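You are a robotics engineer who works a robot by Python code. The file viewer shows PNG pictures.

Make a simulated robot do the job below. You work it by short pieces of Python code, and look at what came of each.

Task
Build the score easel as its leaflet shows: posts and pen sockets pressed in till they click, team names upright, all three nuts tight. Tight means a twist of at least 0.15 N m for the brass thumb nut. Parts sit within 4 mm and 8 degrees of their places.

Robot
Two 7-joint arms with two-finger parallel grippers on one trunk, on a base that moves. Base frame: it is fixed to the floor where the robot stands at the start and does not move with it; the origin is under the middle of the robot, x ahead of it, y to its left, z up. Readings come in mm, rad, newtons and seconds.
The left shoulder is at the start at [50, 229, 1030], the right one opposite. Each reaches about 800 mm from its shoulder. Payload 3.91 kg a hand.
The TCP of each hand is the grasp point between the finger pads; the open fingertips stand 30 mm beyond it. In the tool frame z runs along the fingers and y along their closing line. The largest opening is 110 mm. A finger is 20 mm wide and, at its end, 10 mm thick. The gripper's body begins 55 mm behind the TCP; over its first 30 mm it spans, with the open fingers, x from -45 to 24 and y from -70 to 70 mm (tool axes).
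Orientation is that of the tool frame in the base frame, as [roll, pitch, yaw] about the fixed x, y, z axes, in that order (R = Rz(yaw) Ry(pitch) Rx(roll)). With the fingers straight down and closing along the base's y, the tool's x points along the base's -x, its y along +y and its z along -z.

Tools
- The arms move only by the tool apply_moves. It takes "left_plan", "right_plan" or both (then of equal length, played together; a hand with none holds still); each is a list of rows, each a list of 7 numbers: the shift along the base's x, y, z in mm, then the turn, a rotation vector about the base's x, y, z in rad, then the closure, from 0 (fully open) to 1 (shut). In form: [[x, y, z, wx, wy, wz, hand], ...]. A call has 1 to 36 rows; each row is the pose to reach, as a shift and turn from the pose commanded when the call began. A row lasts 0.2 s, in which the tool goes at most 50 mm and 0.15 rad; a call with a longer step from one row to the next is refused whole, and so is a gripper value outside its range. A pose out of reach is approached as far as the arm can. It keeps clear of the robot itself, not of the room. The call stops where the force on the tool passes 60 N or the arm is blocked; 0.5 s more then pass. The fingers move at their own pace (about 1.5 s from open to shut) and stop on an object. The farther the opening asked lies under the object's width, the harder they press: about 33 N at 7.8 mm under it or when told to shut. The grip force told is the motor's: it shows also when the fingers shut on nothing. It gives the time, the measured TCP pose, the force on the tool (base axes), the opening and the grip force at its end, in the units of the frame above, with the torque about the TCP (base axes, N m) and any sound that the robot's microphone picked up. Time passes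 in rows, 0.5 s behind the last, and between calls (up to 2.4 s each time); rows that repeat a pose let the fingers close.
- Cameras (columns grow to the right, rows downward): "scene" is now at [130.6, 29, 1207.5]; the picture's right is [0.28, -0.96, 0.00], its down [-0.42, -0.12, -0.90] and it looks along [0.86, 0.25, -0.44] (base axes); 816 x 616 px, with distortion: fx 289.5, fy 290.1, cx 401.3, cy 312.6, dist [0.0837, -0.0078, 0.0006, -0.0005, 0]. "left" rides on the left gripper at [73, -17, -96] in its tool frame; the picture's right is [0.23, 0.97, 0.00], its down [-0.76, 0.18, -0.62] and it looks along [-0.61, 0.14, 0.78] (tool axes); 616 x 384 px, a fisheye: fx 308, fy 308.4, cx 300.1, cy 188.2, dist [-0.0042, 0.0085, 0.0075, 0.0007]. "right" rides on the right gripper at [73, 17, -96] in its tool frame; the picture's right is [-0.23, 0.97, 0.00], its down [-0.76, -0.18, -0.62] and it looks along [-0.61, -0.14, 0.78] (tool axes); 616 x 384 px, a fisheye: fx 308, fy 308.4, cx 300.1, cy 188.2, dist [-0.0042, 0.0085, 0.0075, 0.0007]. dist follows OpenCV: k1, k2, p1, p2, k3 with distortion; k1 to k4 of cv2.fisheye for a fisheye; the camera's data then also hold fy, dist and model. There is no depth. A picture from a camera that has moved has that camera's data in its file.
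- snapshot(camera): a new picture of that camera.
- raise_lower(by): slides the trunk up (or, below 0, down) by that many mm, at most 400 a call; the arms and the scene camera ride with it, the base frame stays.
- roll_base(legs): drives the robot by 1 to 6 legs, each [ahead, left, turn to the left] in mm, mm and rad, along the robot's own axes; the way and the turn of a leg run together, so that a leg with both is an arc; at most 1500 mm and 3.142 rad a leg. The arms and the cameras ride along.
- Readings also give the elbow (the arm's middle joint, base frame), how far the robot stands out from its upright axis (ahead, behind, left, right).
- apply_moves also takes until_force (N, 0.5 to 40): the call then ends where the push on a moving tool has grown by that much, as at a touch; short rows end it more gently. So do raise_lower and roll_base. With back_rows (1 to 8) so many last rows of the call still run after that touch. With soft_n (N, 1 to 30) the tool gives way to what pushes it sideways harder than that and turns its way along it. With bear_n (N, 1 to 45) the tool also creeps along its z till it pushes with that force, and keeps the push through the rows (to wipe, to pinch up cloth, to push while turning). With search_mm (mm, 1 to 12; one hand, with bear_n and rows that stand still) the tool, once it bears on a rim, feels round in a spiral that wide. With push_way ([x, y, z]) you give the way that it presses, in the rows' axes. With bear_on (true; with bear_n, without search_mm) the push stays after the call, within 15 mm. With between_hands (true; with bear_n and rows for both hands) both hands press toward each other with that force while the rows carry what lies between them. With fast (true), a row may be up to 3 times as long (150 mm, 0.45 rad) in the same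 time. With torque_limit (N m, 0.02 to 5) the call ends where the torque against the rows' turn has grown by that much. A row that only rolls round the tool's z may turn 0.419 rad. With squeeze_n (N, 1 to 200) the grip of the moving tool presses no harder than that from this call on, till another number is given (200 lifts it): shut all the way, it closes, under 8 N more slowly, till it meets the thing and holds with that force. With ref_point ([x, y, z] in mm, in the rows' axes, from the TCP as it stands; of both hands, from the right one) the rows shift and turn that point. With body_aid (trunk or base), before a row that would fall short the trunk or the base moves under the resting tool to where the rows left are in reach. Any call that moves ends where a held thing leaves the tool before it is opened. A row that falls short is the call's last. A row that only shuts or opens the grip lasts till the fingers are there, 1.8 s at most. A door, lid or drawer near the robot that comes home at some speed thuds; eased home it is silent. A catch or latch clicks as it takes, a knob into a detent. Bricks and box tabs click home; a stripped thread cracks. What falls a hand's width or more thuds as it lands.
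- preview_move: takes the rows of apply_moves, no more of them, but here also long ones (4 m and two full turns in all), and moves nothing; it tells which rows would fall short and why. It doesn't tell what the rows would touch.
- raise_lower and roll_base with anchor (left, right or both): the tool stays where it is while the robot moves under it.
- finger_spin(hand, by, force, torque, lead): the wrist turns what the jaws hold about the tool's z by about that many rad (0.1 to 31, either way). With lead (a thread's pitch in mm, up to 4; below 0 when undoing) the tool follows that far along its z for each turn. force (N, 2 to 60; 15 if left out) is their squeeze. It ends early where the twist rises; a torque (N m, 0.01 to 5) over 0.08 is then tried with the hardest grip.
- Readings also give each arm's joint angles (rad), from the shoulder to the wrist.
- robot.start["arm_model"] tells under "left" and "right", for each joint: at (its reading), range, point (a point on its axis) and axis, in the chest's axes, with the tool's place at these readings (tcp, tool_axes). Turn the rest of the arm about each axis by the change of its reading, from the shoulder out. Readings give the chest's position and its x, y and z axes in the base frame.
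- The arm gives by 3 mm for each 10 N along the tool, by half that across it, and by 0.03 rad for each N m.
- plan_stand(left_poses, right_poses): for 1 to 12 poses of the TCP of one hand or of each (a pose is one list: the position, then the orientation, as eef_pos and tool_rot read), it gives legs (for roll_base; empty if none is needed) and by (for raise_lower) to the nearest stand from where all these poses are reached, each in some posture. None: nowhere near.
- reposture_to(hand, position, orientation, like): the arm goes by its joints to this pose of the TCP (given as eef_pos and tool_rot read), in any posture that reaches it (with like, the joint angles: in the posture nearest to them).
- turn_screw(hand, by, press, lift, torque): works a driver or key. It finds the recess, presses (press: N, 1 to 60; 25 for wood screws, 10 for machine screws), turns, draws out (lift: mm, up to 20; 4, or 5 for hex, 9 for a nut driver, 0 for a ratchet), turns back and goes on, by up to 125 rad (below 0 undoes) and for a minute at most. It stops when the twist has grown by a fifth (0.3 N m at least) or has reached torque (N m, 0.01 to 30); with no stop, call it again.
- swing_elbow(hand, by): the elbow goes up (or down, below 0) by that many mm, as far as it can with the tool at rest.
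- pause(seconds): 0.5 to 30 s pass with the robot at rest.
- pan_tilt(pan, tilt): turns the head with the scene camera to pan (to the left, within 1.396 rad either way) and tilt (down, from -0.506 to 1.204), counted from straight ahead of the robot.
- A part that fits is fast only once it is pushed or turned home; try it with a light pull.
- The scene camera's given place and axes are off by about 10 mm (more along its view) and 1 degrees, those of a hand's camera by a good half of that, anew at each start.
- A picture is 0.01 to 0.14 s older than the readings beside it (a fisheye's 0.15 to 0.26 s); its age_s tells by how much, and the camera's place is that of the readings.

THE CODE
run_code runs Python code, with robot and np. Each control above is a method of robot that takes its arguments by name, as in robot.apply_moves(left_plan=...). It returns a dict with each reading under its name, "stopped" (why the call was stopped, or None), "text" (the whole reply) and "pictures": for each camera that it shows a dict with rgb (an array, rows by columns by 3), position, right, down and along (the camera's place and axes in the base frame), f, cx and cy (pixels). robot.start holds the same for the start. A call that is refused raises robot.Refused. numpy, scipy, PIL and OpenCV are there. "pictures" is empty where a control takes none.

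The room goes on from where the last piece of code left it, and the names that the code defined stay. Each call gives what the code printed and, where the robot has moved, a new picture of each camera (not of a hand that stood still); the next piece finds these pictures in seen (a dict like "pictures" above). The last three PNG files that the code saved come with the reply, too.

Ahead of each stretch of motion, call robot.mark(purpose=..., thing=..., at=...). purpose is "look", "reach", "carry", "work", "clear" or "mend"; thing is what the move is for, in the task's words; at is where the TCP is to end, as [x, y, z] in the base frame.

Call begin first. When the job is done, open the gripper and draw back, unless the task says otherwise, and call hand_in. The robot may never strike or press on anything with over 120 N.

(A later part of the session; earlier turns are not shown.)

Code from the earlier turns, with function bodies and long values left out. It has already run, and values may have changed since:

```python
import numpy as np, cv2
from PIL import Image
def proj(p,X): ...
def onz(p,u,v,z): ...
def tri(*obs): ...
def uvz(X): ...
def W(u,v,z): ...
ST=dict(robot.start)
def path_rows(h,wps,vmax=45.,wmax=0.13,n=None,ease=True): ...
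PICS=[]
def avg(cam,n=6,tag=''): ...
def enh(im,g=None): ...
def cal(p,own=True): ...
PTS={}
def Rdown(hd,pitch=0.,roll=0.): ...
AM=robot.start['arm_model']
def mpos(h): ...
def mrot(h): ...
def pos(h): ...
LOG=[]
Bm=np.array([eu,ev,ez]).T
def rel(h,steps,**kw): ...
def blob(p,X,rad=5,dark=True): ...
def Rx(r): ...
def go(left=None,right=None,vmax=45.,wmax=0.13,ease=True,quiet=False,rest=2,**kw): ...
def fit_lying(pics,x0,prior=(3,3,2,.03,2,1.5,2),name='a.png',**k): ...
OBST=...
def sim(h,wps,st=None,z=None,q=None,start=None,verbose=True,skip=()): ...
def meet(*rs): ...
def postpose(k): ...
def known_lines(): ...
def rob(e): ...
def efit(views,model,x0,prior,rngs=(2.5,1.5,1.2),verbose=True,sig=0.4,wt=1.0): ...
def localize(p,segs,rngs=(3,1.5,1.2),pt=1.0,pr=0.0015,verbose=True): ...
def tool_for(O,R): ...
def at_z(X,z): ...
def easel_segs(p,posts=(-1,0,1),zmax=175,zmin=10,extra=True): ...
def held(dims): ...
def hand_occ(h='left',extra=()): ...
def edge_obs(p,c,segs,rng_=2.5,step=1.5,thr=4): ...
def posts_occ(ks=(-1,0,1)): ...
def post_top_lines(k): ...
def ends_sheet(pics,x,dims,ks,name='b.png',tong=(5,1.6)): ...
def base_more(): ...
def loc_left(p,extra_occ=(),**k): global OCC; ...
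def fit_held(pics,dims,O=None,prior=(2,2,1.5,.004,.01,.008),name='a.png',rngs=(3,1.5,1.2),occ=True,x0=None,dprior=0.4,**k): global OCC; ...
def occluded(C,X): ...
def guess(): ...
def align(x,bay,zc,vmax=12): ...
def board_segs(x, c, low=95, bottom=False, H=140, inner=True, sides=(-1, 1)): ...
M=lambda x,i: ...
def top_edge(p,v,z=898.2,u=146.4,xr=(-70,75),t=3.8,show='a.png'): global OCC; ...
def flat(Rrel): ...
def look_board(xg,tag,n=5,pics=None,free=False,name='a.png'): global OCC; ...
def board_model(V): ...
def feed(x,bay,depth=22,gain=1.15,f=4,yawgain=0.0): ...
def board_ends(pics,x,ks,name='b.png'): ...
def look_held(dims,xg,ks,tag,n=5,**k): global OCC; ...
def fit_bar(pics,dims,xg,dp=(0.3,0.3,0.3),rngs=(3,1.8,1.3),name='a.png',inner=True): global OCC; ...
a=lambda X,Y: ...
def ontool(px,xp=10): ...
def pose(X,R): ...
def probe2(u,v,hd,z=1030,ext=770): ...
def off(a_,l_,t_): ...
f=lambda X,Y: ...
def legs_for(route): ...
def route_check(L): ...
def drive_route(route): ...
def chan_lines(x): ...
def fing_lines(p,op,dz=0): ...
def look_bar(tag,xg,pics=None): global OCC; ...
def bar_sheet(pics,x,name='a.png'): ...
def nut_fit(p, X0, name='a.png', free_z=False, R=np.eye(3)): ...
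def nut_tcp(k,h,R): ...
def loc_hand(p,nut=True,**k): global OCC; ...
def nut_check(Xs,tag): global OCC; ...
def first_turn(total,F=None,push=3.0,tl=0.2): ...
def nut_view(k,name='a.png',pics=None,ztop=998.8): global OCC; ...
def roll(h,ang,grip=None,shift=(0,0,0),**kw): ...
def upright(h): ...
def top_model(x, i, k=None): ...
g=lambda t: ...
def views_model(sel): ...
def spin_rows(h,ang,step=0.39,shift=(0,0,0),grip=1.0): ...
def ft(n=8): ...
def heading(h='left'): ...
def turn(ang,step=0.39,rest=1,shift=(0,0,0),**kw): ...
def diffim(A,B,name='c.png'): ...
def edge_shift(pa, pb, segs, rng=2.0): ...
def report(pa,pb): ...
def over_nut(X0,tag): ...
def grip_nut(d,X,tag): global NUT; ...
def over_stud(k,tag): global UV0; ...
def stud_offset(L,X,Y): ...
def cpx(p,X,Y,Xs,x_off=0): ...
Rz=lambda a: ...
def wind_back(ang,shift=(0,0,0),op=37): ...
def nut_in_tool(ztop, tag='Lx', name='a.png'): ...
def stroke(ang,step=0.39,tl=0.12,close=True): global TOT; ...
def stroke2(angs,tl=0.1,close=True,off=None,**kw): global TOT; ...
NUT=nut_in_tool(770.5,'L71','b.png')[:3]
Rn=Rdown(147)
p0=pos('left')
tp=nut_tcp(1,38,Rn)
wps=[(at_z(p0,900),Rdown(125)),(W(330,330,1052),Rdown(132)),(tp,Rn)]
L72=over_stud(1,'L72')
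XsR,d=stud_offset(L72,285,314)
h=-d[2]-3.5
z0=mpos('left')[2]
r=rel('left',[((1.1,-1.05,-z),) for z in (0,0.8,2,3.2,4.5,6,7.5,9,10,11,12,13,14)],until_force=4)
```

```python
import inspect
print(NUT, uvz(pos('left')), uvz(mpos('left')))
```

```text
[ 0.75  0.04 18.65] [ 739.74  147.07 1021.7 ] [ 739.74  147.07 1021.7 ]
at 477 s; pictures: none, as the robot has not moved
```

```python
robot.mark(purpose='work',thing='right brass thumb nut',at=[float(v) for v in pos('left')])
TOT=0
r=first_turn(5.0,tl=0.12); TOT+=5
print(np.degrees(heading()))
```

```text
t 480.4 stopped: None
  left uvz [ 741.3   145.52 1020.9 ] z [-0.002, -0.001, -1.0] y [0.648, -0.762, -0.001] Fuvz [ 0.47 -3.7   1.7 ] T [-0.03 -0.05 -0.01] open 26.8 gf 33.3 
    q [1.63, -0.077, -1.381, 0.841, 1.492, -1.751, -2.452] elbow [ 446.  121. 1159.] chest 1137.7
  >> left joints allow a turn about the tool's z of: [0.524, -5.411]
  >> stops so far: 1
-139.61803758876604
at 480 s; pictures: scene, left
```

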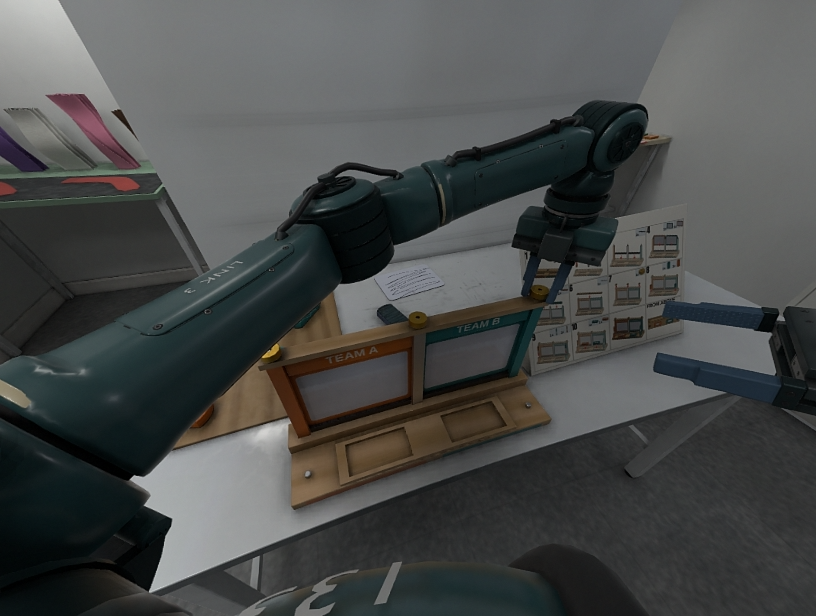

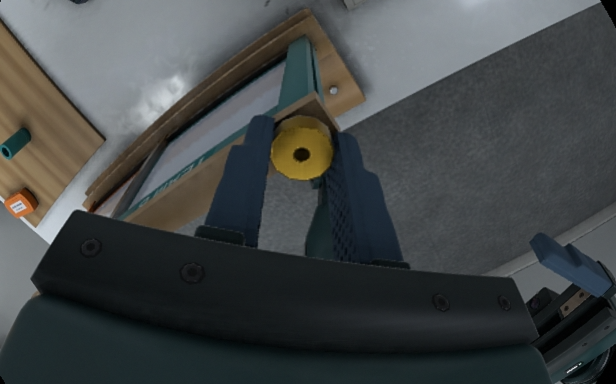

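```python
sh=Bm.T@(mrot('left')@np.r_[NUT[:2],0])+np.array([0.07,-0.55,0]); sh[2]=1.5
print(sh)
ztop=mpos('left')[2]-NUT[2]
r=wind_back(5.2,sh)
x=nut_in_tool(ztop)
```

```text
[ 0.67 -0.1   1.5 ]
t 484.2 stopped: None
  left uvz [ 741.65  146.13 1019.7 ] z [-0.003, 0.004, -1.0] y [-0.363, -0.932, -0.003] Fuvz [-0.27  1.38  0.9 ] T [-0.04  0.01  0.04] open 36.9 gf 0.1 
    q [1.571, -0.093, -1.265, 0.838, 1.361, -1.798, 2.744] elbow [ 448.  118. 1148.] chest 1141.7
  >> left joints allow a turn about the tool's z of: [5.76, -0.175]
  >> stops so far: 1
nut in tool [-0.52  0.35 18.05 13.3 ]
at 484 s; pictures: scene, left, a.png
```

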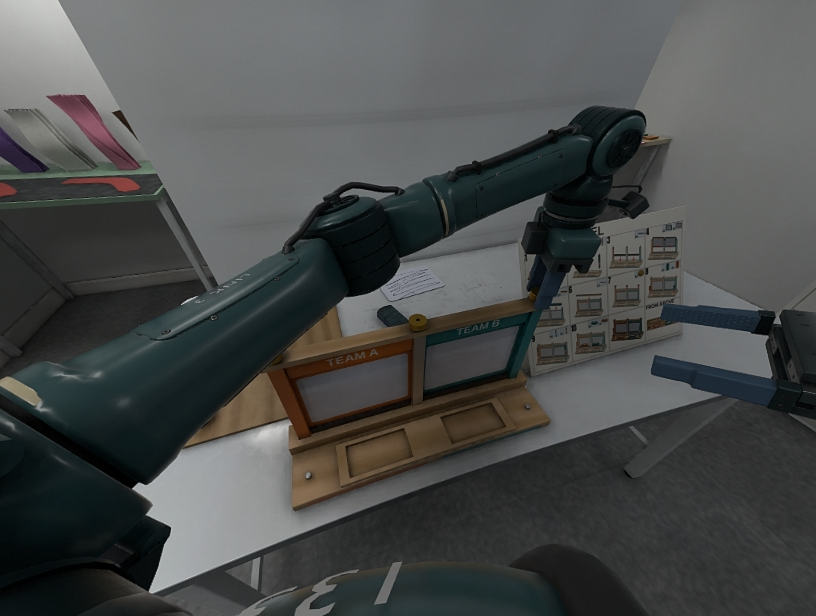

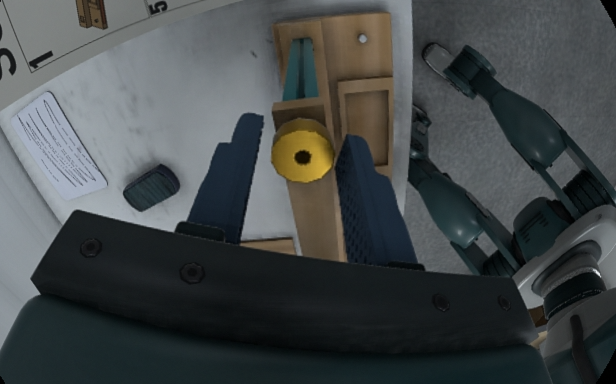

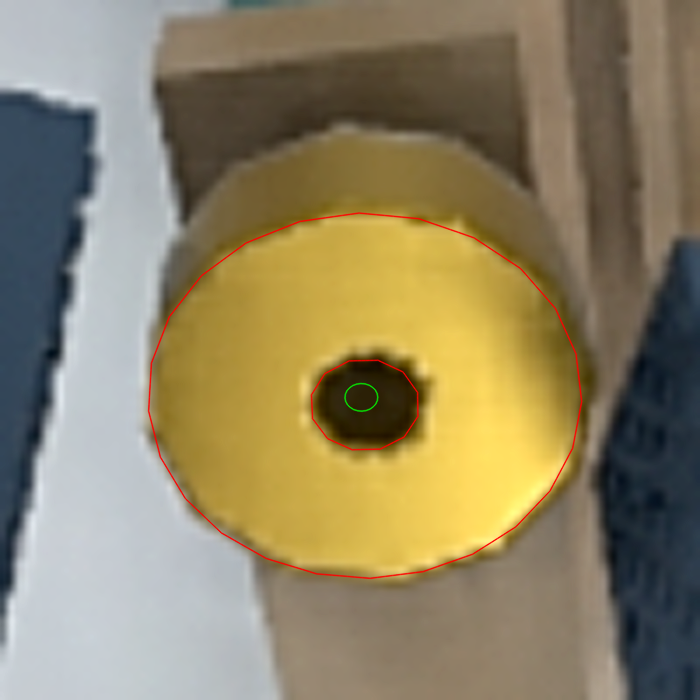

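```python
r=stroke(5.2)
if r['stopped'] is None:
    r=wind_back(5.2,(0,0,1.5))
    r=stroke(5.2)
```

```text
t 488.3 stopped: None
  left uvz [ 740.74  145.68 1020.5 ] z [-0.002, -0.002, -1.0] y [0.647, -0.762, 0.001] Fuvz [ 0.6  -2.22  0.2 ] T [ 0.   -0.01  0.04] open 26.5 gf 32.6 
    q [1.616, -0.077, -1.384, 0.843, 1.484, -1.738, -2.452] elbow [ 448.  120. 1162.] chest 1144.3
  >> left joints allow a turn about the tool's z of: [0.524, -5.411]
  >> stops so far: 1
turned 5.21 total 10.21
t 492.2 stopped: None
  left uvz [ 740.75  146.41 1022.4 ] z [-0.001, 0.004, -1.0] y [-0.366, -0.93, -0.004] Fuvz [-0.43 -0.32  0.6 ] T [-0.02  0.01 -0.02] open 37.3 gf 0.0 
    q [1.564, -0.087, -1.258, 0.848, 1.351, -1.798, 2.744] elbow [ 448.  120. 1147.] chest 1144.9
  >> left joints allow a turn about the tool's z of: [5.76, -0.175]
  >> stops so far: 1
t 496.1 stopped: None
  left uvz [ 741.11  145.06 1021.6 ] z [-0.001, -0.0, -1.0] y [0.646, -0.764, -0.001] Fuvz [ 0.19 -2.64  2.5 ] T [-0.03  0.07  0.04] open 25.7 gf 33.3 
    q [1.618, -0.077, -1.379, 0.845, 1.484, -1.744, -2.456] elbow [ 445.  123. 1163.] chest 1143.4
  >> left joints allow a turn about the tool's z of: [0.524, -5.411]
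  >> stops so far: 1
turned 5.21 total 15.41
at 496 s; pictures: scene, left
```

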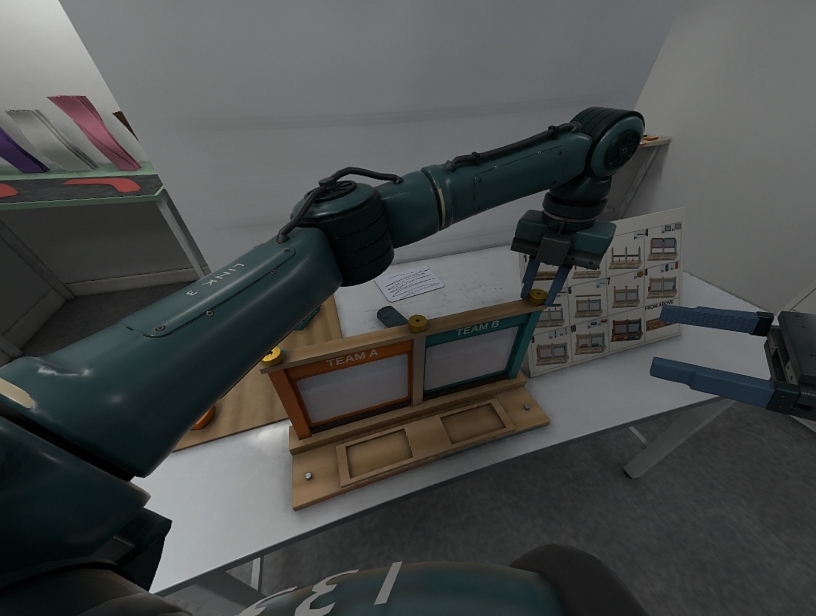

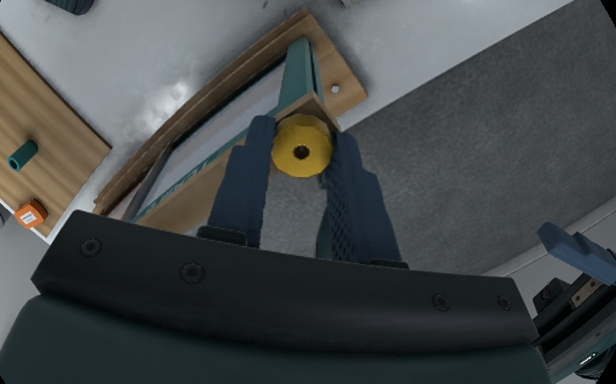

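```python
r=wind_back(5.2,(0,-0.3,0))
r=stroke(5.2)
if r['stopped'] is None:
    r=wind_back(5.2,(0,0,0))
    x=nut_in_tool(999.8)
```

```text
t 499.9 stopped: None
  left uvz [ 741.24  145.71 1020.3 ] z [-0.002, 0.0, -1.0] y [-0.364, -0.932, 0.001] Fuvz [ 0.14 -0.9   0.1 ] T [-0.01  0.02 -0.01] open 36.8 gf 0.1 
    q [1.566, -0.094, -1.26, 0.84, 1.354, -1.798, 2.744] elbow [ 451.  122. 1150.] chest 1142.4
  >> left joints allow a turn about the tool's z of: [5.76, -0.175]
  >> stops so far: 1
t 504.0 stopped: None
  left uvz [ 741.27  145.62 1019.9 ] z [-0.003, -0.001, -1.0] y [0.645, -0.764, -0.001] Fuvz [ 3.92 -0.71  1.1 ] T [-0.02 -0.03  0.02] open 26.9 gf 32.6 
    q [1.621, -0.08, -1.372, 0.836, 1.478, -1.751, -2.461] elbow [ 448.  122. 1158.] chest 1138.3
  >> left joints allow a turn about the tool's z of: [0.524, -5.411]
  >> stops so far: 1
turned 5.21 total 20.62
t 507.4 stopped: None
  left uvz [ 740.68  146.29 1020.1 ] z [-0.001, 0.004, -1.0] y [-0.365, -0.931, -0.004] Fuvz [0.65 0.28 0.5 ] T [-0.    0.01 -0.04] open 36.5 gf 0.0 
    q [1.576, -0.084, -1.276, 0.852, 1.374, -1.796, 2.749] elbow [ 445.  120. 1147.] chest 1138.4
  >> left joints allow a turn about the tool's z of: [5.76, -0.175]
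  >> stops so far: 1
nut in tool [ 0.06  0.26 19.82 13.58]
at 507 s; pictures: scene, left, a.png
```

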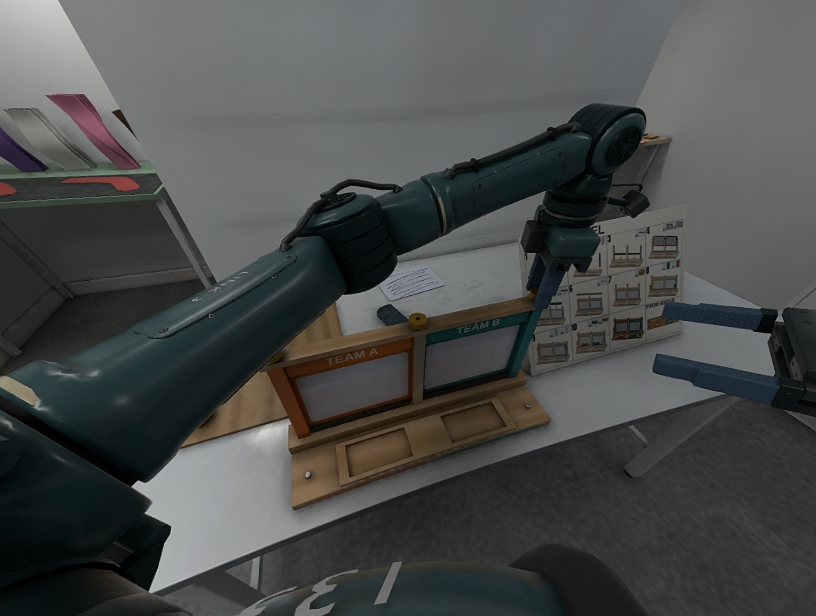

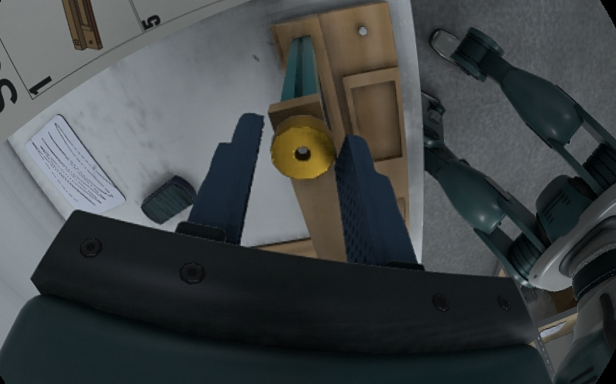

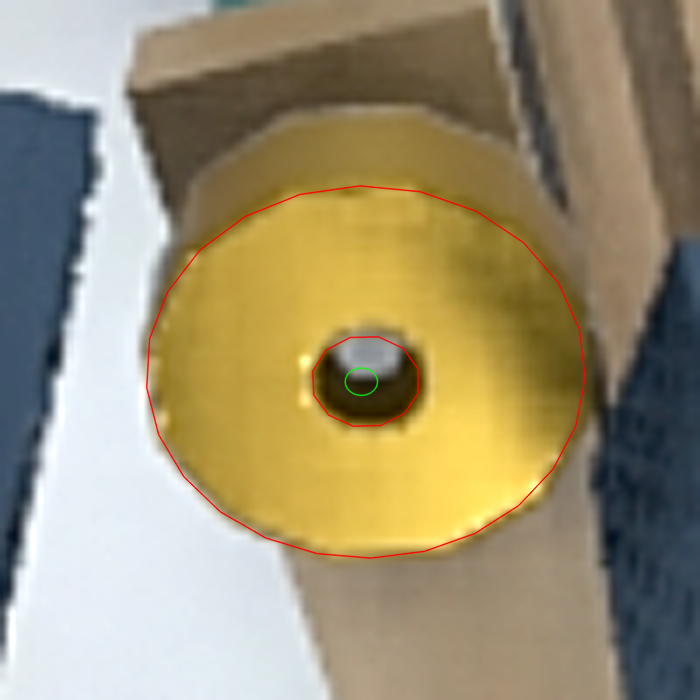

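```python
r=stroke2(np.r_[np.linspace(.28,3.9,14),3.9+.07*np.arange(1,23)],tl=0.1)
```

```text
t 513.9 stopped: stopped in row 25 (left hand): the torque grew by the amount asked; the commanded pose is now the measured one
  left uvz [ 741.98  145.29 1017.7 ] z [-0.005, -0.009, -1.0] y [0.954, -0.301, -0.002] Fuvz [ 0.21 -2.33  0.9 ] T [-0.04  0.06 -0.13] open 26.9 gf 32.7 
    q [1.62, -0.08, -1.384, 0.84, 1.492, -1.742, -1.895] elbow [ 446.  121. 1161.] chest 1141.6
  >> left joints allow a turn about the tool's z of: [1.047, -4.887]
  >> heard: snap
  >> stops so far: 1
  >> stopped in row 25 (left hand): the torque grew by the amount asked; the commanded pose is now the measured one
turned 4.645 total 25.270 heading -107.5
at 514 s; pictures: scene, left
```

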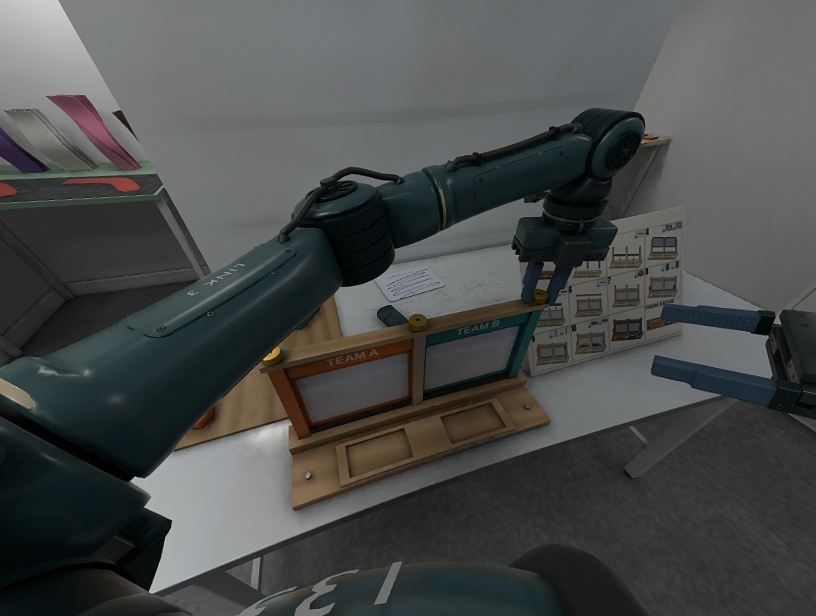

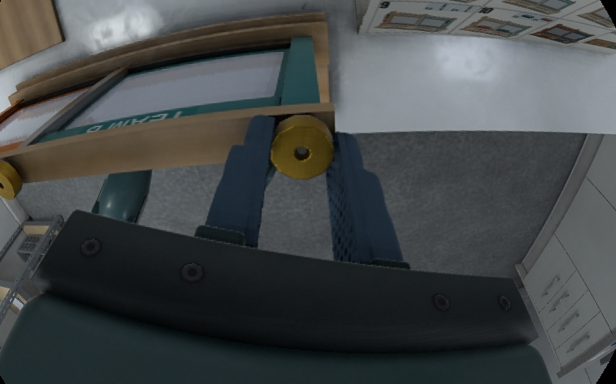

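```python
r=stroke2([0.06,0.12,0.18,0.24,0.24,0.24],tl=None,close=False)
```

```text
t 515.2 stopped: None
  left uvz [ 741.98  146.43 1019.1 ] z [-0.003, -0.006, -1.0] y [0.859, -0.512, 0.001] Fuvz [-0.21 -1.92  0.2 ] T [-0.05  0.04  0.08] open 26.9 gf 33.2 
    q [1.618, -0.082, -1.379, 0.833, 1.485, -1.745, -2.128] elbow [ 447.  120. 1159.] chest 1141.6
  >> left joints allow a turn about the tool's z of: [0.873, -5.061]
  >> stops so far: 1
turned 0.231 total 25.501 heading -120.8
at 515 s; pictures: scene, left
```

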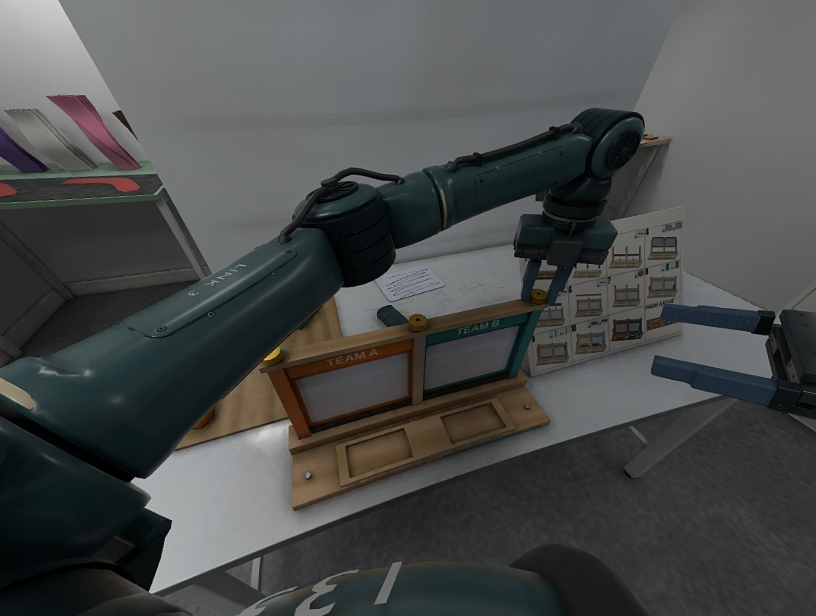

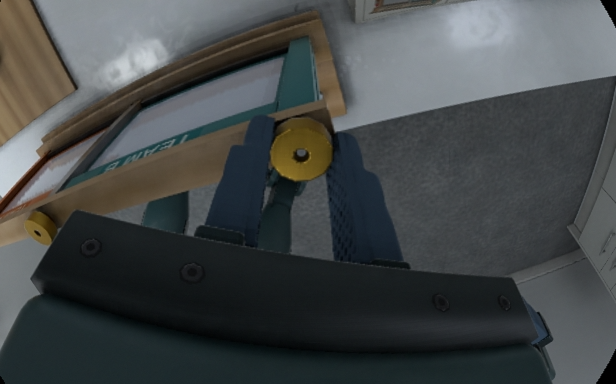

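```python
r=stroke2([0.05,0.10,0.14,0.14,0.14],tl=None,close=False)
```

```text
t 516.3 stopped: None
  left uvz [ 741.79  146.38 1019.1 ] z [-0.002, -0.003, -1.0] y [0.777, -0.63, 0.001] Fuvz [ 2.08 -1.2   0.3 ] T [ 0.01 -0.06  0.02] open 26.3 gf 33.0 
    q [1.616, -0.079, -1.375, 0.84, 1.48, -1.745, -2.269] elbow [ 447.  121. 1159.] chest 1141.6
  >> left joints allow a turn about the tool's z of: [0.698, -5.236]
  >> stops so far: 1
turned 0.144 total 25.645 heading -129.0
at 516 s; pictures: scene, left
```

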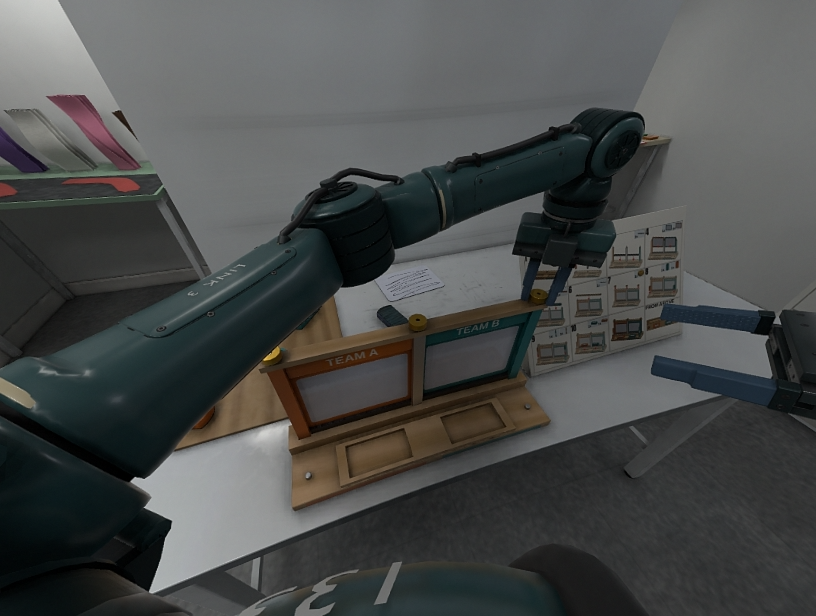

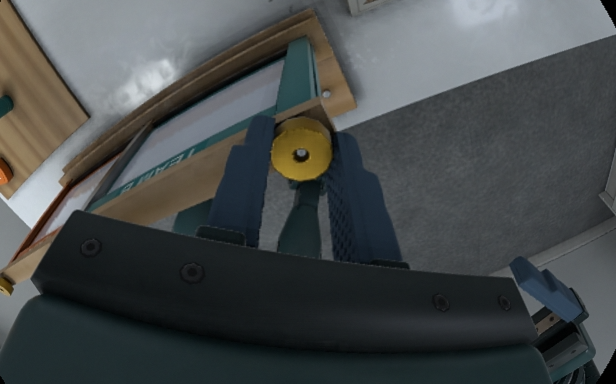

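```python
L0=avg('left',4,'Lr0')
r=stroke2(0.03*np.arange(1,21),tl=0.2,close=False)
L1=avg('left',4,'Lr1')
import PIL.Image as I
a=np.hstack([L0['rgb'][105:195,255:350],L1['rgb'][105:195,255:350]]).astype(np.uint8)
I.fromarray(a).resize((a.shape[1]*6,a.shape[0]*6),I.BICUBIC).save('a.png')
```

```text
t 517.9 stopped: stopped in row 6 (left hand): the torque grew by the amount asked; the commanded pose is now the measured one
  left uvz [ 740.75  146.   1019.5 ] z [-0.0, -0.007, -1.0] y [0.685, -0.728, 0.005] Fuvz [ 0.51  0.03 -0.6 ] T [ 0.04 -0.01 -0.16] open 25.9 gf 32.7 
    q [1.613, -0.077, -1.372, 0.845, 1.477, -1.747, -2.402] elbow [ 447.  123. 1156.] chest 1141.6
  >> left joints allow a turn about the tool's z of: [0.524, -5.411]
  >> stops so far: 1
  >> stopped in row 6 (left hand): the torque grew by the amount asked; the commanded pose is now the measured one
turned 0.135 total 25.780 heading -136.8
at 518 s; pictures: scene, left, a.png
```

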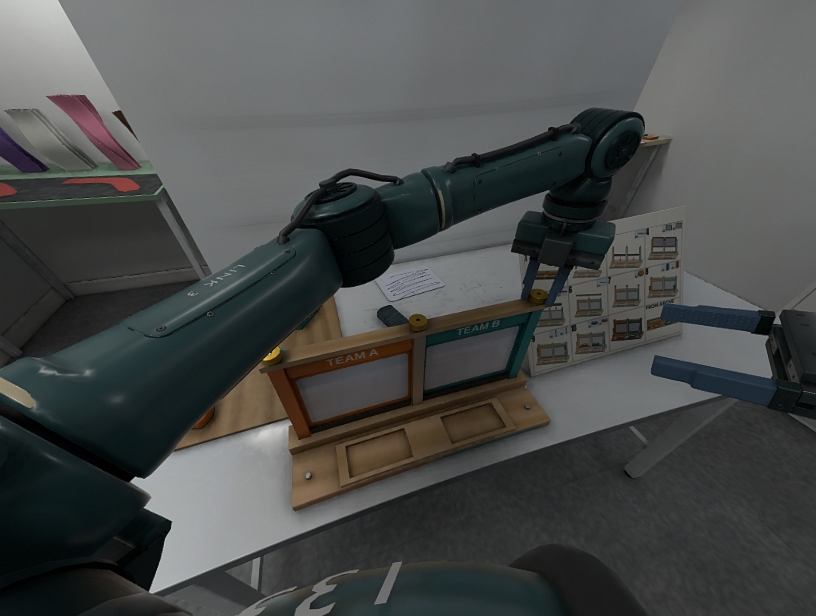

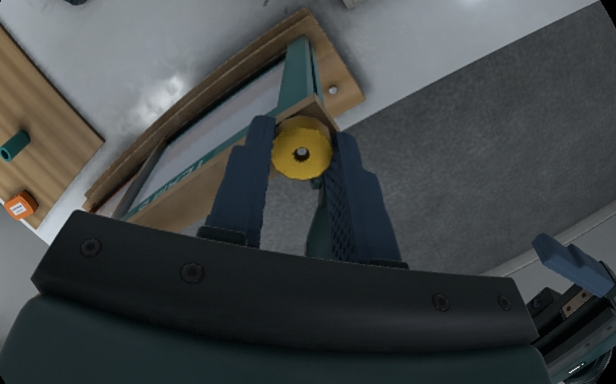

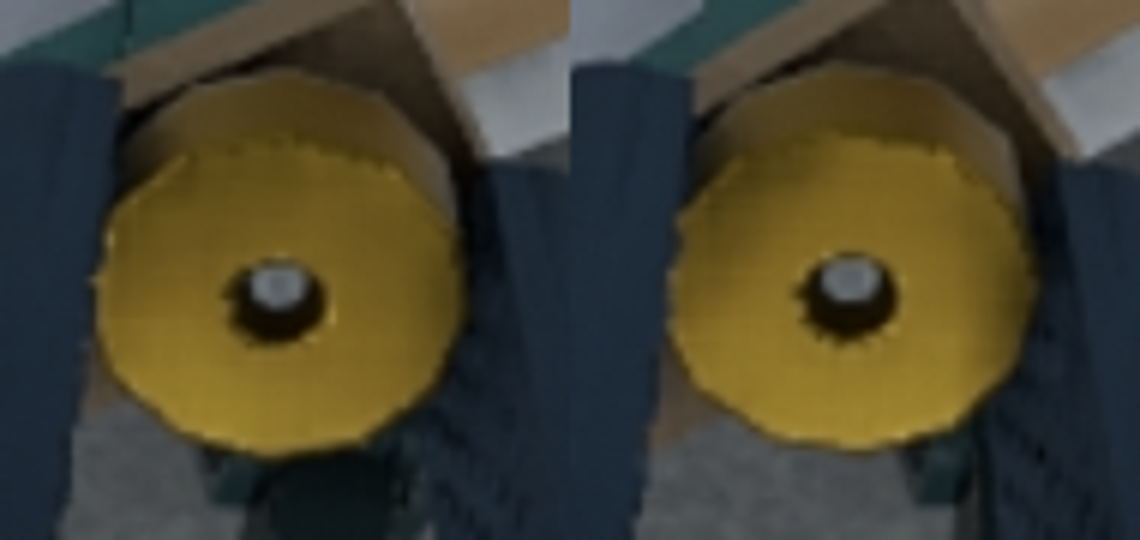

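```python
r=stroke2([0.04,0.08,0.08,0.08],tl=None,close=False)
L2=avg('left',4,'Lr2')
a=np.hstack([L1['rgb'][105:195,255:350],L2['rgb'][105:195,255:350]]).astype(np.uint8)
I.fromarray(a).resize((a.shape[1]*6,a.shape[0]*6),I.BICUBIC).save('a.png')
```

```text
t 518.8 stopped: None
  left uvz [ 740.9   146.24 1019.5 ] z [-0.004, -0.008, -1.0] y [0.636, -0.771, 0.004] Fuvz [-0.51 -3.14  0.  ] T [-0.04  0.08  0.21] open 25.9 gf 33.1 
    q [1.613, -0.08, -1.37, 0.838, 1.477, -1.749, -2.471] elbow [ 445.  120. 1159.] chest 1141.6
  >> left joints allow a turn about the tool's z of: [0.524, -5.411]
  >> stops so far: 1
turned 0.065 total 25.845 heading -140.5
at 519 s; pictures: scene, left, a.png
```

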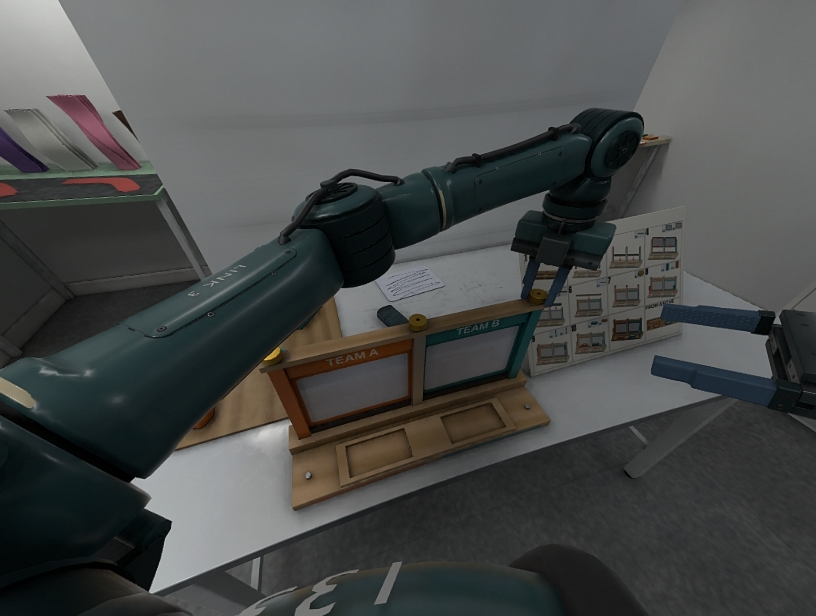

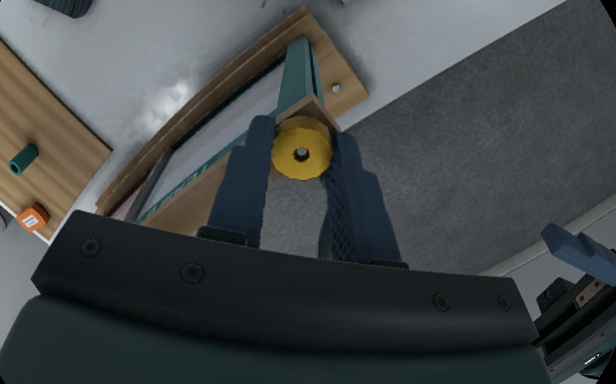

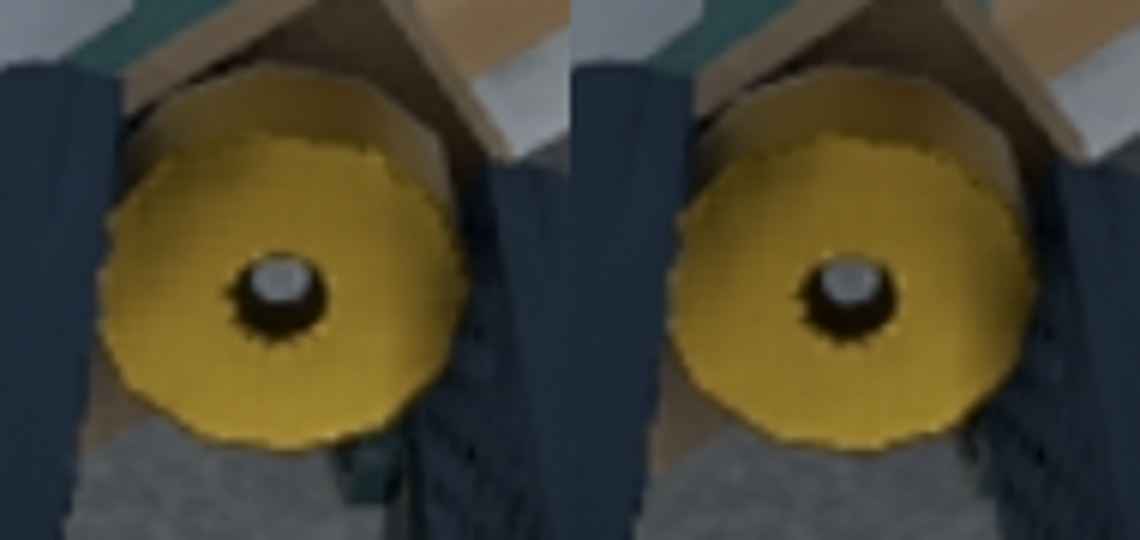

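```python
r=stroke2([0.035,0.07,0.07,0.07],tl=None,close=False)
```

```text
t 519.7 stopped: None
  left uvz [ 740.9   146.24 1019.5 ] z [-0.005, -0.007, -1.0] y [0.583, -0.812, 0.003] Fuvz [ 2.24 -0.64 -0.3 ] T [-0.03 -0.02  0.32] open 25.9 gf 33.0 
    q [1.613, -0.08, -1.368, 0.84, 1.475, -1.752, -2.536] elbow [ 448.  121. 1157.] chest 1141.6
  >> left joints allow a turn about the tool's z of: [0.349, -5.585]
  >> stops so far: 1
turned 0.067 total 25.912 heading -144.3
at 520 s; pictures: scene, left
```

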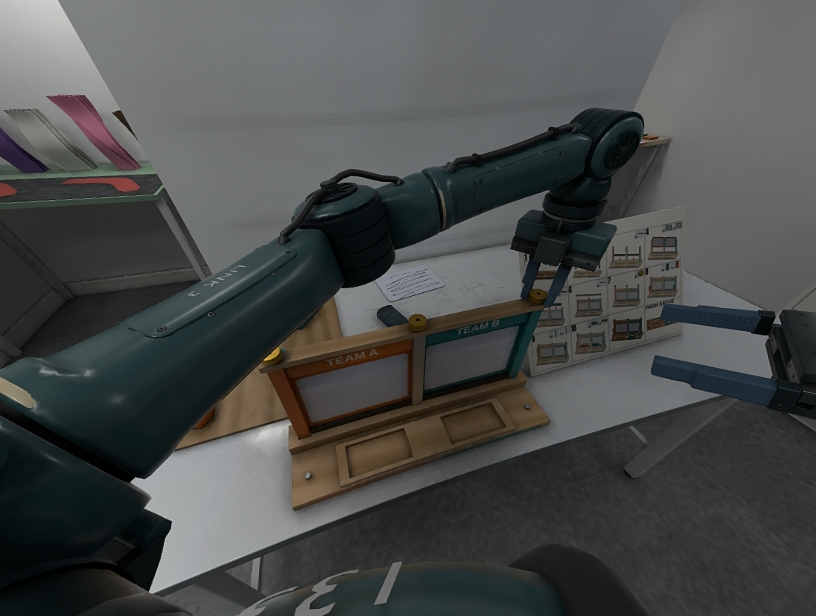

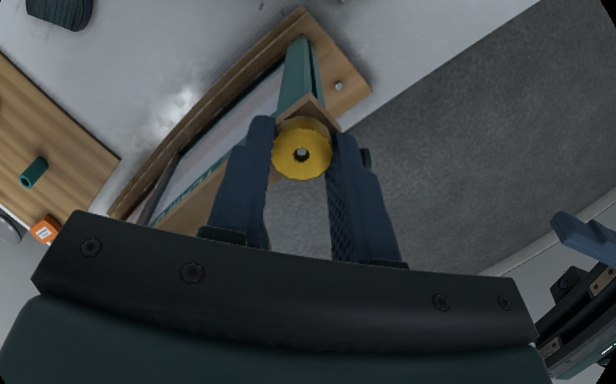

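```python
for pl,kw,t in LOG:
    ls=t.split('\n')
    hs=[l for l in ls if 'heard' in l]
    if hs: print([l for l in ls if l.startswith('t:')],hs)
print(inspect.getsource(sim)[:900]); print(OBST.keys()); print({k:uvz(v).round(1) for k,v in PTS.items()})
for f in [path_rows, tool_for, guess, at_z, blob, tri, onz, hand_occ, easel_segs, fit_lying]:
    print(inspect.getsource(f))
```

```text
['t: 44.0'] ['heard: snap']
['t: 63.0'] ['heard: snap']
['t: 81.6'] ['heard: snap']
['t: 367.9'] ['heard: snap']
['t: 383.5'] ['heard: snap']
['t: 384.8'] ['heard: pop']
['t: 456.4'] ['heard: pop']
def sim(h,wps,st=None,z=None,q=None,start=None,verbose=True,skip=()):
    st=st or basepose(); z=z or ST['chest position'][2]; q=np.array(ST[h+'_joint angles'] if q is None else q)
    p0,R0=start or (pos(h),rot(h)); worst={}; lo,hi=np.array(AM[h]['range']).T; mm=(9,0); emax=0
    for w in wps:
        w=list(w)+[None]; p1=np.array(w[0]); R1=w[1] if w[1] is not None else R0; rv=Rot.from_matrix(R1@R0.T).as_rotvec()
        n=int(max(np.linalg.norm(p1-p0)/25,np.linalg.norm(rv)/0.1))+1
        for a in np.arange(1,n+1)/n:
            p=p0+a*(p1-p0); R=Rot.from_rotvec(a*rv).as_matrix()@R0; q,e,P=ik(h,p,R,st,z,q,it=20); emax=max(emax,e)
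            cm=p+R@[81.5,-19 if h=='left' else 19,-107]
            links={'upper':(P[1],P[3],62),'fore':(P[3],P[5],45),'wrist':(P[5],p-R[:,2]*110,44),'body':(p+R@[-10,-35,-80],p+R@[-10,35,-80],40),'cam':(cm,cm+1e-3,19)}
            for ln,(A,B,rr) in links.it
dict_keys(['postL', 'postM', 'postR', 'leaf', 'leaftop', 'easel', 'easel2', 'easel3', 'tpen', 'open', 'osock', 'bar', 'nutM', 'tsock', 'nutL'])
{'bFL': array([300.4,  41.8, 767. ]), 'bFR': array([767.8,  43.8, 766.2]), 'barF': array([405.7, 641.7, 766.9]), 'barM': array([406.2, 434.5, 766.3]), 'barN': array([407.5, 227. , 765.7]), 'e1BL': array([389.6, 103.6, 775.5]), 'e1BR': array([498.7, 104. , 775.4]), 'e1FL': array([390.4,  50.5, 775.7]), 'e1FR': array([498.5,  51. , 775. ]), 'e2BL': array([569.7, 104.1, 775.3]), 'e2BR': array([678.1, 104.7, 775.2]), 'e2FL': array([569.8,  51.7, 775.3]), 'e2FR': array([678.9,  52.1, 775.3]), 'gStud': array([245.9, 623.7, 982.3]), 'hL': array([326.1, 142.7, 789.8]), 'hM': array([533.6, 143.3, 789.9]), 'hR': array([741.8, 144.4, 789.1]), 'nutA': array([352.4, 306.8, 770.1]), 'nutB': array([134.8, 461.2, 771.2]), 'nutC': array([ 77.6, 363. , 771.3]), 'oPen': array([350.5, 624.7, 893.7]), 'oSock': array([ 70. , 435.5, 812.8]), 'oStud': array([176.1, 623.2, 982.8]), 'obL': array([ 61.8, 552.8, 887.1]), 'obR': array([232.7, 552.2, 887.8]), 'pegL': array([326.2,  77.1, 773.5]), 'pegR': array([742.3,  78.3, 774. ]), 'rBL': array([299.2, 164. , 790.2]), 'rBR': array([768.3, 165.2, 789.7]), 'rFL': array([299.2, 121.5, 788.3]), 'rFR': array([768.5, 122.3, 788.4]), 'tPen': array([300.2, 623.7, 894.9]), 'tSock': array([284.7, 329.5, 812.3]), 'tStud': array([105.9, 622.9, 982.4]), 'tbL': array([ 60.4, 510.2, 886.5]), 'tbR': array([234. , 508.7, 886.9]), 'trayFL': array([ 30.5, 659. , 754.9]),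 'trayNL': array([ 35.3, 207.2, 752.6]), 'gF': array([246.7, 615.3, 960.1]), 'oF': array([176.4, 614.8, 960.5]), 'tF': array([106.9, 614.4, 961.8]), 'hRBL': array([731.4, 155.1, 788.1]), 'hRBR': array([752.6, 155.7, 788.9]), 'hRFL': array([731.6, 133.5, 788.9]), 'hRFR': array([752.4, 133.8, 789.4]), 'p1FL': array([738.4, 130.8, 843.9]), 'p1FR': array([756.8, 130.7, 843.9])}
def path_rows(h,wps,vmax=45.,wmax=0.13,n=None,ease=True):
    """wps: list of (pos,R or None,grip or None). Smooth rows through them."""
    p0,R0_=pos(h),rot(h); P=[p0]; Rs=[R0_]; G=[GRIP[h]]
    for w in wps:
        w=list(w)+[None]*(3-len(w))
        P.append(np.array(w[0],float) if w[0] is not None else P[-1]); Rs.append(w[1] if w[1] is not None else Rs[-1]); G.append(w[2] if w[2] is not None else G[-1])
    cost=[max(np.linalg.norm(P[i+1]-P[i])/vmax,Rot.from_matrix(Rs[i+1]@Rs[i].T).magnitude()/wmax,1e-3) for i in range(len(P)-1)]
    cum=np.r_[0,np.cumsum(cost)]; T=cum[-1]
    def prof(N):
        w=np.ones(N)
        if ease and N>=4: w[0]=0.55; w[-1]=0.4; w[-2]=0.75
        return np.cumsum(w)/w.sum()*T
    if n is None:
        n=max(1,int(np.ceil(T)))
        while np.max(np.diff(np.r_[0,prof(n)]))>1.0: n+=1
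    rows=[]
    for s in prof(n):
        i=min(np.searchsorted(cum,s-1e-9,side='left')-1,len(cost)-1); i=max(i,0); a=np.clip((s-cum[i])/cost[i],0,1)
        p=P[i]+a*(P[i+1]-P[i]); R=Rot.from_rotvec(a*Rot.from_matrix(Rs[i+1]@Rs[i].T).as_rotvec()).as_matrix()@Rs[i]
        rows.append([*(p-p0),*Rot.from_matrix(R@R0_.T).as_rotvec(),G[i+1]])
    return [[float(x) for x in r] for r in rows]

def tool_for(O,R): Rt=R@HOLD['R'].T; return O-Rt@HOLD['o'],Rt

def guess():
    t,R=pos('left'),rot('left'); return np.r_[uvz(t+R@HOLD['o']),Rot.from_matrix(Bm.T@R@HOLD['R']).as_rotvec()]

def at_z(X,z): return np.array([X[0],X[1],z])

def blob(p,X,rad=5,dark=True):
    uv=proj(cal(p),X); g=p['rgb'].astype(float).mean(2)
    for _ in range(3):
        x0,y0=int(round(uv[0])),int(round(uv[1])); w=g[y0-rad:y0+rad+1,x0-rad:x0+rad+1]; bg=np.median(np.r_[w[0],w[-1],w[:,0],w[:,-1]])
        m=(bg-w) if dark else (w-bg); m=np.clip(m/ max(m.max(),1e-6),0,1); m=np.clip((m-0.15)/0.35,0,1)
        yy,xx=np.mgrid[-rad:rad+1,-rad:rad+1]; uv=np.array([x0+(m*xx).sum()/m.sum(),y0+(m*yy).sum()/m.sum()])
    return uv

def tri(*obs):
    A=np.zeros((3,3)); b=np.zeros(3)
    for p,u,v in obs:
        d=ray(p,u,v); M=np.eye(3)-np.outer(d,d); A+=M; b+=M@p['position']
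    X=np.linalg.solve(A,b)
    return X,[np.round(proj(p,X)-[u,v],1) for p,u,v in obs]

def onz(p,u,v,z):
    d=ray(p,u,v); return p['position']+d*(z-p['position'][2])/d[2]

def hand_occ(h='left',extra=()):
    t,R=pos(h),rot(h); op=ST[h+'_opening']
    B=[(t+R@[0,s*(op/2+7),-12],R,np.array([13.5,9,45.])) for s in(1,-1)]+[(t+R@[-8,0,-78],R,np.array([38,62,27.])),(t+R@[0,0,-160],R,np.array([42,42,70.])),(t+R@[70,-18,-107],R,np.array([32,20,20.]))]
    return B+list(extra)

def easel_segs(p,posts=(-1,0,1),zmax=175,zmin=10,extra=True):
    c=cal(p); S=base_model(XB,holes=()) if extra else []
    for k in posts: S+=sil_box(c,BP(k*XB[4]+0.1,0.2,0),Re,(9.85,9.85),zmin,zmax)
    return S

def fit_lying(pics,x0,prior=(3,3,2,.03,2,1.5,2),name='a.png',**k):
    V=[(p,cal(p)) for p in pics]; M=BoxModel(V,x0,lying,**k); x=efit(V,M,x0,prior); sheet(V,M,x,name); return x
at 520 s; pictures: none, as the robot has not moved
```

```python
T={'tSock':W(284.7,329.5,790),'oSock':W(70,435.5,790),'oEr':W(115,250,775),'tEr':W(330,520,775)}
for nm,X in T.items():
    out=[]
    for p in PICS:
        try:
            c=cal(p); uv=np.ravel(proj(c,X)); d=X-c['position']; H,Wd=p['rgb'].shape[:2]
            if d@c['along']>0.3*np.linalg.norm(d) and 20<uv[0]<Wd-20 and 20<uv[1]<(H-20 if p['cam']=='scene' else 215): out.append((round(np.linalg.norm(d)),p['tag'],uv.round().astype(int).tolist()))
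        except Exception as e: pass
    print(nm,sorted(out)[:14])
print(OBST); print(ST['trunk travel'] if 'trunk travel' in ST else [k for k in ST]); print(AM['left']['range'])
```

```text
tSock [(131, 'L21', [464, 176]), (169, 'L30', [104, 23]), (171, 'L20', [465, 179]), (190, 'L40', [588, 26]), (330, 'L26', [90, 191]), (355, 'L29', [55, 187]), (379, 'L38', [222, 54]), (382, 'L25', [125, 146]), (385, 'L18', [311, 137]), (386, 'L28', [81, 154]), (403, 'Lx', [183, 147]), (405, 'Lx', [184, 146]), (409, 'L65', [186, 146]), (415, 'L64', [186, 142])]
oSock [(175, 'L70', [413, 189]), (176, 'L60', [192, 204]), (201, 'L33', [31, 113]), (361, 'L31', [288, 83]), (361, 'L31', [288, 83]), (372, 'L32', [194, 60]), (380, 'L37', [209, 42]), (394, 'L38', [422, 51]), (466, 'L5', [375, 89]), (535, 'start', [496, 184]), (539, 'L18', [417, 206]), (664, 'L50', [573, 192]), (692, 'S27', [282, 364]), (694, 'S28', [282, 365])]
oEr [(407, 'L18', [458, 121]), (452, 'La', [347, 196]), (452, 'stand1', [347, 196]), (457, 'Lx', [299, 208]), (458, 'Lx', [299, 207]), (462, 'L65', [299, 206]), (468, 'L64', [299, 202]), (470, 'L63', [300, 201]), (481, 'L32', [75, 75]), (482, 'L37', [87, 59]), (486, 'start', [384, 199]), (500, 'L62', [299, 188]), (551, 'L14', [553, 161]), (559, 'L50', [579, 98])]
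tEr [(367, 'L28', [236, 206]), (387, 'L25', [275, 198]), (463, 'L38', [272, 176]), (497, 'L39', [584, 91]), (506, 'Ld', [589, 70]), (509, 'L31', [152, 185]), (509, 'L31', [152, 185]), (512, 'L37', [248, 208]), (515, 'Lc', [582, 66]), (515, 'Ln', [570, 82]), (533, 'Lb', [572, 62]), (533, 'Lx', [87, 171]), (535, 'Lm', [560, 79]), (535, 'Lx', [88, 170])]
{'postL': (array([856.68, -96.48, 789.4 ]), array([856.68, -96.48, 989.4 ]), 13), 'postM': (array([1057.8 , -149.55,  789.4 ]), array([1057.8 , -149.55,  989.4 ]), 13), 'postR': (array([1258.91, -202.61,  789.4 ]), array([1258.91, -202.61,  989.4 ]), 13), 'leaf': (array([1318.68, -215.84,  755.  ]), array([1353.57,  -74.04, 1014.  ]), 5), 'leaftop': (array([1353.57,  -74.04, 1014.  ]), array([1754.31, -174.17, 1012.  ]), 5), 'easel': (array([856.9 , -96.25, 965.  ]), array([1258.73, -203.92,  965.  ]), 12), 'easel2': (array([856.9 , -96.25, 900.  ]), array([1258.73, -203.92,  900.  ]), 8), 'easel3': (array([856.9 , -96.25, 840.  ]), array([1258.73, -203.92,  840.  ]), 8), 'tpen': (array([956.28, 375.09, 780.  ]), array([956.28, 375.09, 888.  ]), 8), 'open': (array([1004.58,  362.15,  780.  ]), array([1004.58,  362.15,  888.  ]), 8), 'osock': (array([684.24, 252.32, 760.  ]), array([684.24, 252.32, 800.  ]), 14), 'bar': (array([841.45, -92.11, 984.  ]), array([1274.44, -207.09,  984.  ]), 14), 'nutM': (array([1058.  , -149.41,  990.  ]), array([1058.  , -149.41,  992.  ]), 14), 'tsock': (array([864.47,  94.28, 760.  ]), array([864.47,  94.28, 800.  ]), 14), 'nutL': (array([856.9 , -96.25, 990.  ]), array([856.9 , -96.25, 992.  ]), 14)}
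['stopped', 'text', 't', 'left_eef_pos', 'left_tool_rot', 'left_ft_force', 'left_torque', 'left_opening', 'left_gripper_force', 'left_joint angles', 'left_elbow', 'right_eef_pos', 'right_tool_rot', 'right_ft_force', 'right_torque', 'right_opening', 'right_gripper_force', 'right_joint angles', 'right_elbow', 'trunk travel left (down, up)', 'robot x, y, heading', 'stands out', 'chest position', 'chest axes', 'head pan, tilt', 'pictures', 'arm_model', "right joints allow a turn about the tool's z of", 'cut short', "left joints allow a turn about the tool's z of", 'heard', 'stopped in row 9 (left hand)', 'stopped in row 4 (left hand)', 'stopped in row 3 (left hand)', 'left_mean force', 'right_mean force', 'stopped in row 11 (left hand)', 'stopped in row 10 (left hand)', 'stops so far', 'stopped in leg 1', 'stopped in row 5 (left hand)', 'stopped in row 14 (left hand)', 'stopped in row 15 (left hand)', 'stopped in row 8 (left hand)', 'stopped in row 12 (left hand)', 'stopped in row 20 (left hand)', 'stopped in row 7 (left hand)', 'fingers rolled', 'strokes', 'stopped in row 6 (left hand)', 'stopped in row 36 (left hand)', 'stopped in row 25 (left hand)']
[[-1.15192, 2.96706], [-0.40143, 2.56563], [-2.56563, 2.56563], [0.03491, 2.51327], [-2.86234, 2.86234], [-2.00713, 2.00713], [-3.00197, 3.00197]]
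at 520 s; pictures: none, as the robot has not moved
```

```python
def tile(items,name,half=40,s=5,cols=4):
    ims=[]
    for p,X in items:
        uv=np.ravel(proj(cal(p),X)).round().astype(int); im=cv2.copyMakeBorder(p['rgb'],half,half,half,half,cv2.BORDER_CONSTANT)
        c=im[uv[1]:uv[1]+2*half,uv[0]:uv[0]+2*half]; c=cv2.resize(enh(c),None,fx=s,fy=s,interpolation=cv2.INTER_CUBIC); c=np.ascontiguousarray(c)
        cv2.putText(c,'%s %d,%d'%(p['tag'],uv[0]-half,uv[1]-half),(5,18),cv2.FONT_HERSHEY_SIMPLEX,0.6,(255,0,0),2); ims.append(c)
    while len(ims)%cols: ims.append(np.zeros_like(ims[0]))
    Image.fromarray(np.vstack([np.hstack(ims[i:i+cols]) for i in range(0,len(ims),cols)])).save(name)
tile([(g(t),T['oEr']) for t in ['L18','La','L65','L32','L37','L62','L14','L50']],'a.png',half=50,s=4)
tile([(g(t),T['tEr']) for t in ['L28','L25','L38','L39','Ld','L31','L37','Lc']],'b.png',half=50,s=4)
tile([(g(t),T['tSock']) for t in ['L21','L30','L20','L38']]+[(g(t),T['oSock']) for t in ['L70','L60','L33','L31']],'c.png',half=66,s=3)
```

```text
at 520 s; pictures: a.png, b.png, c.png
```

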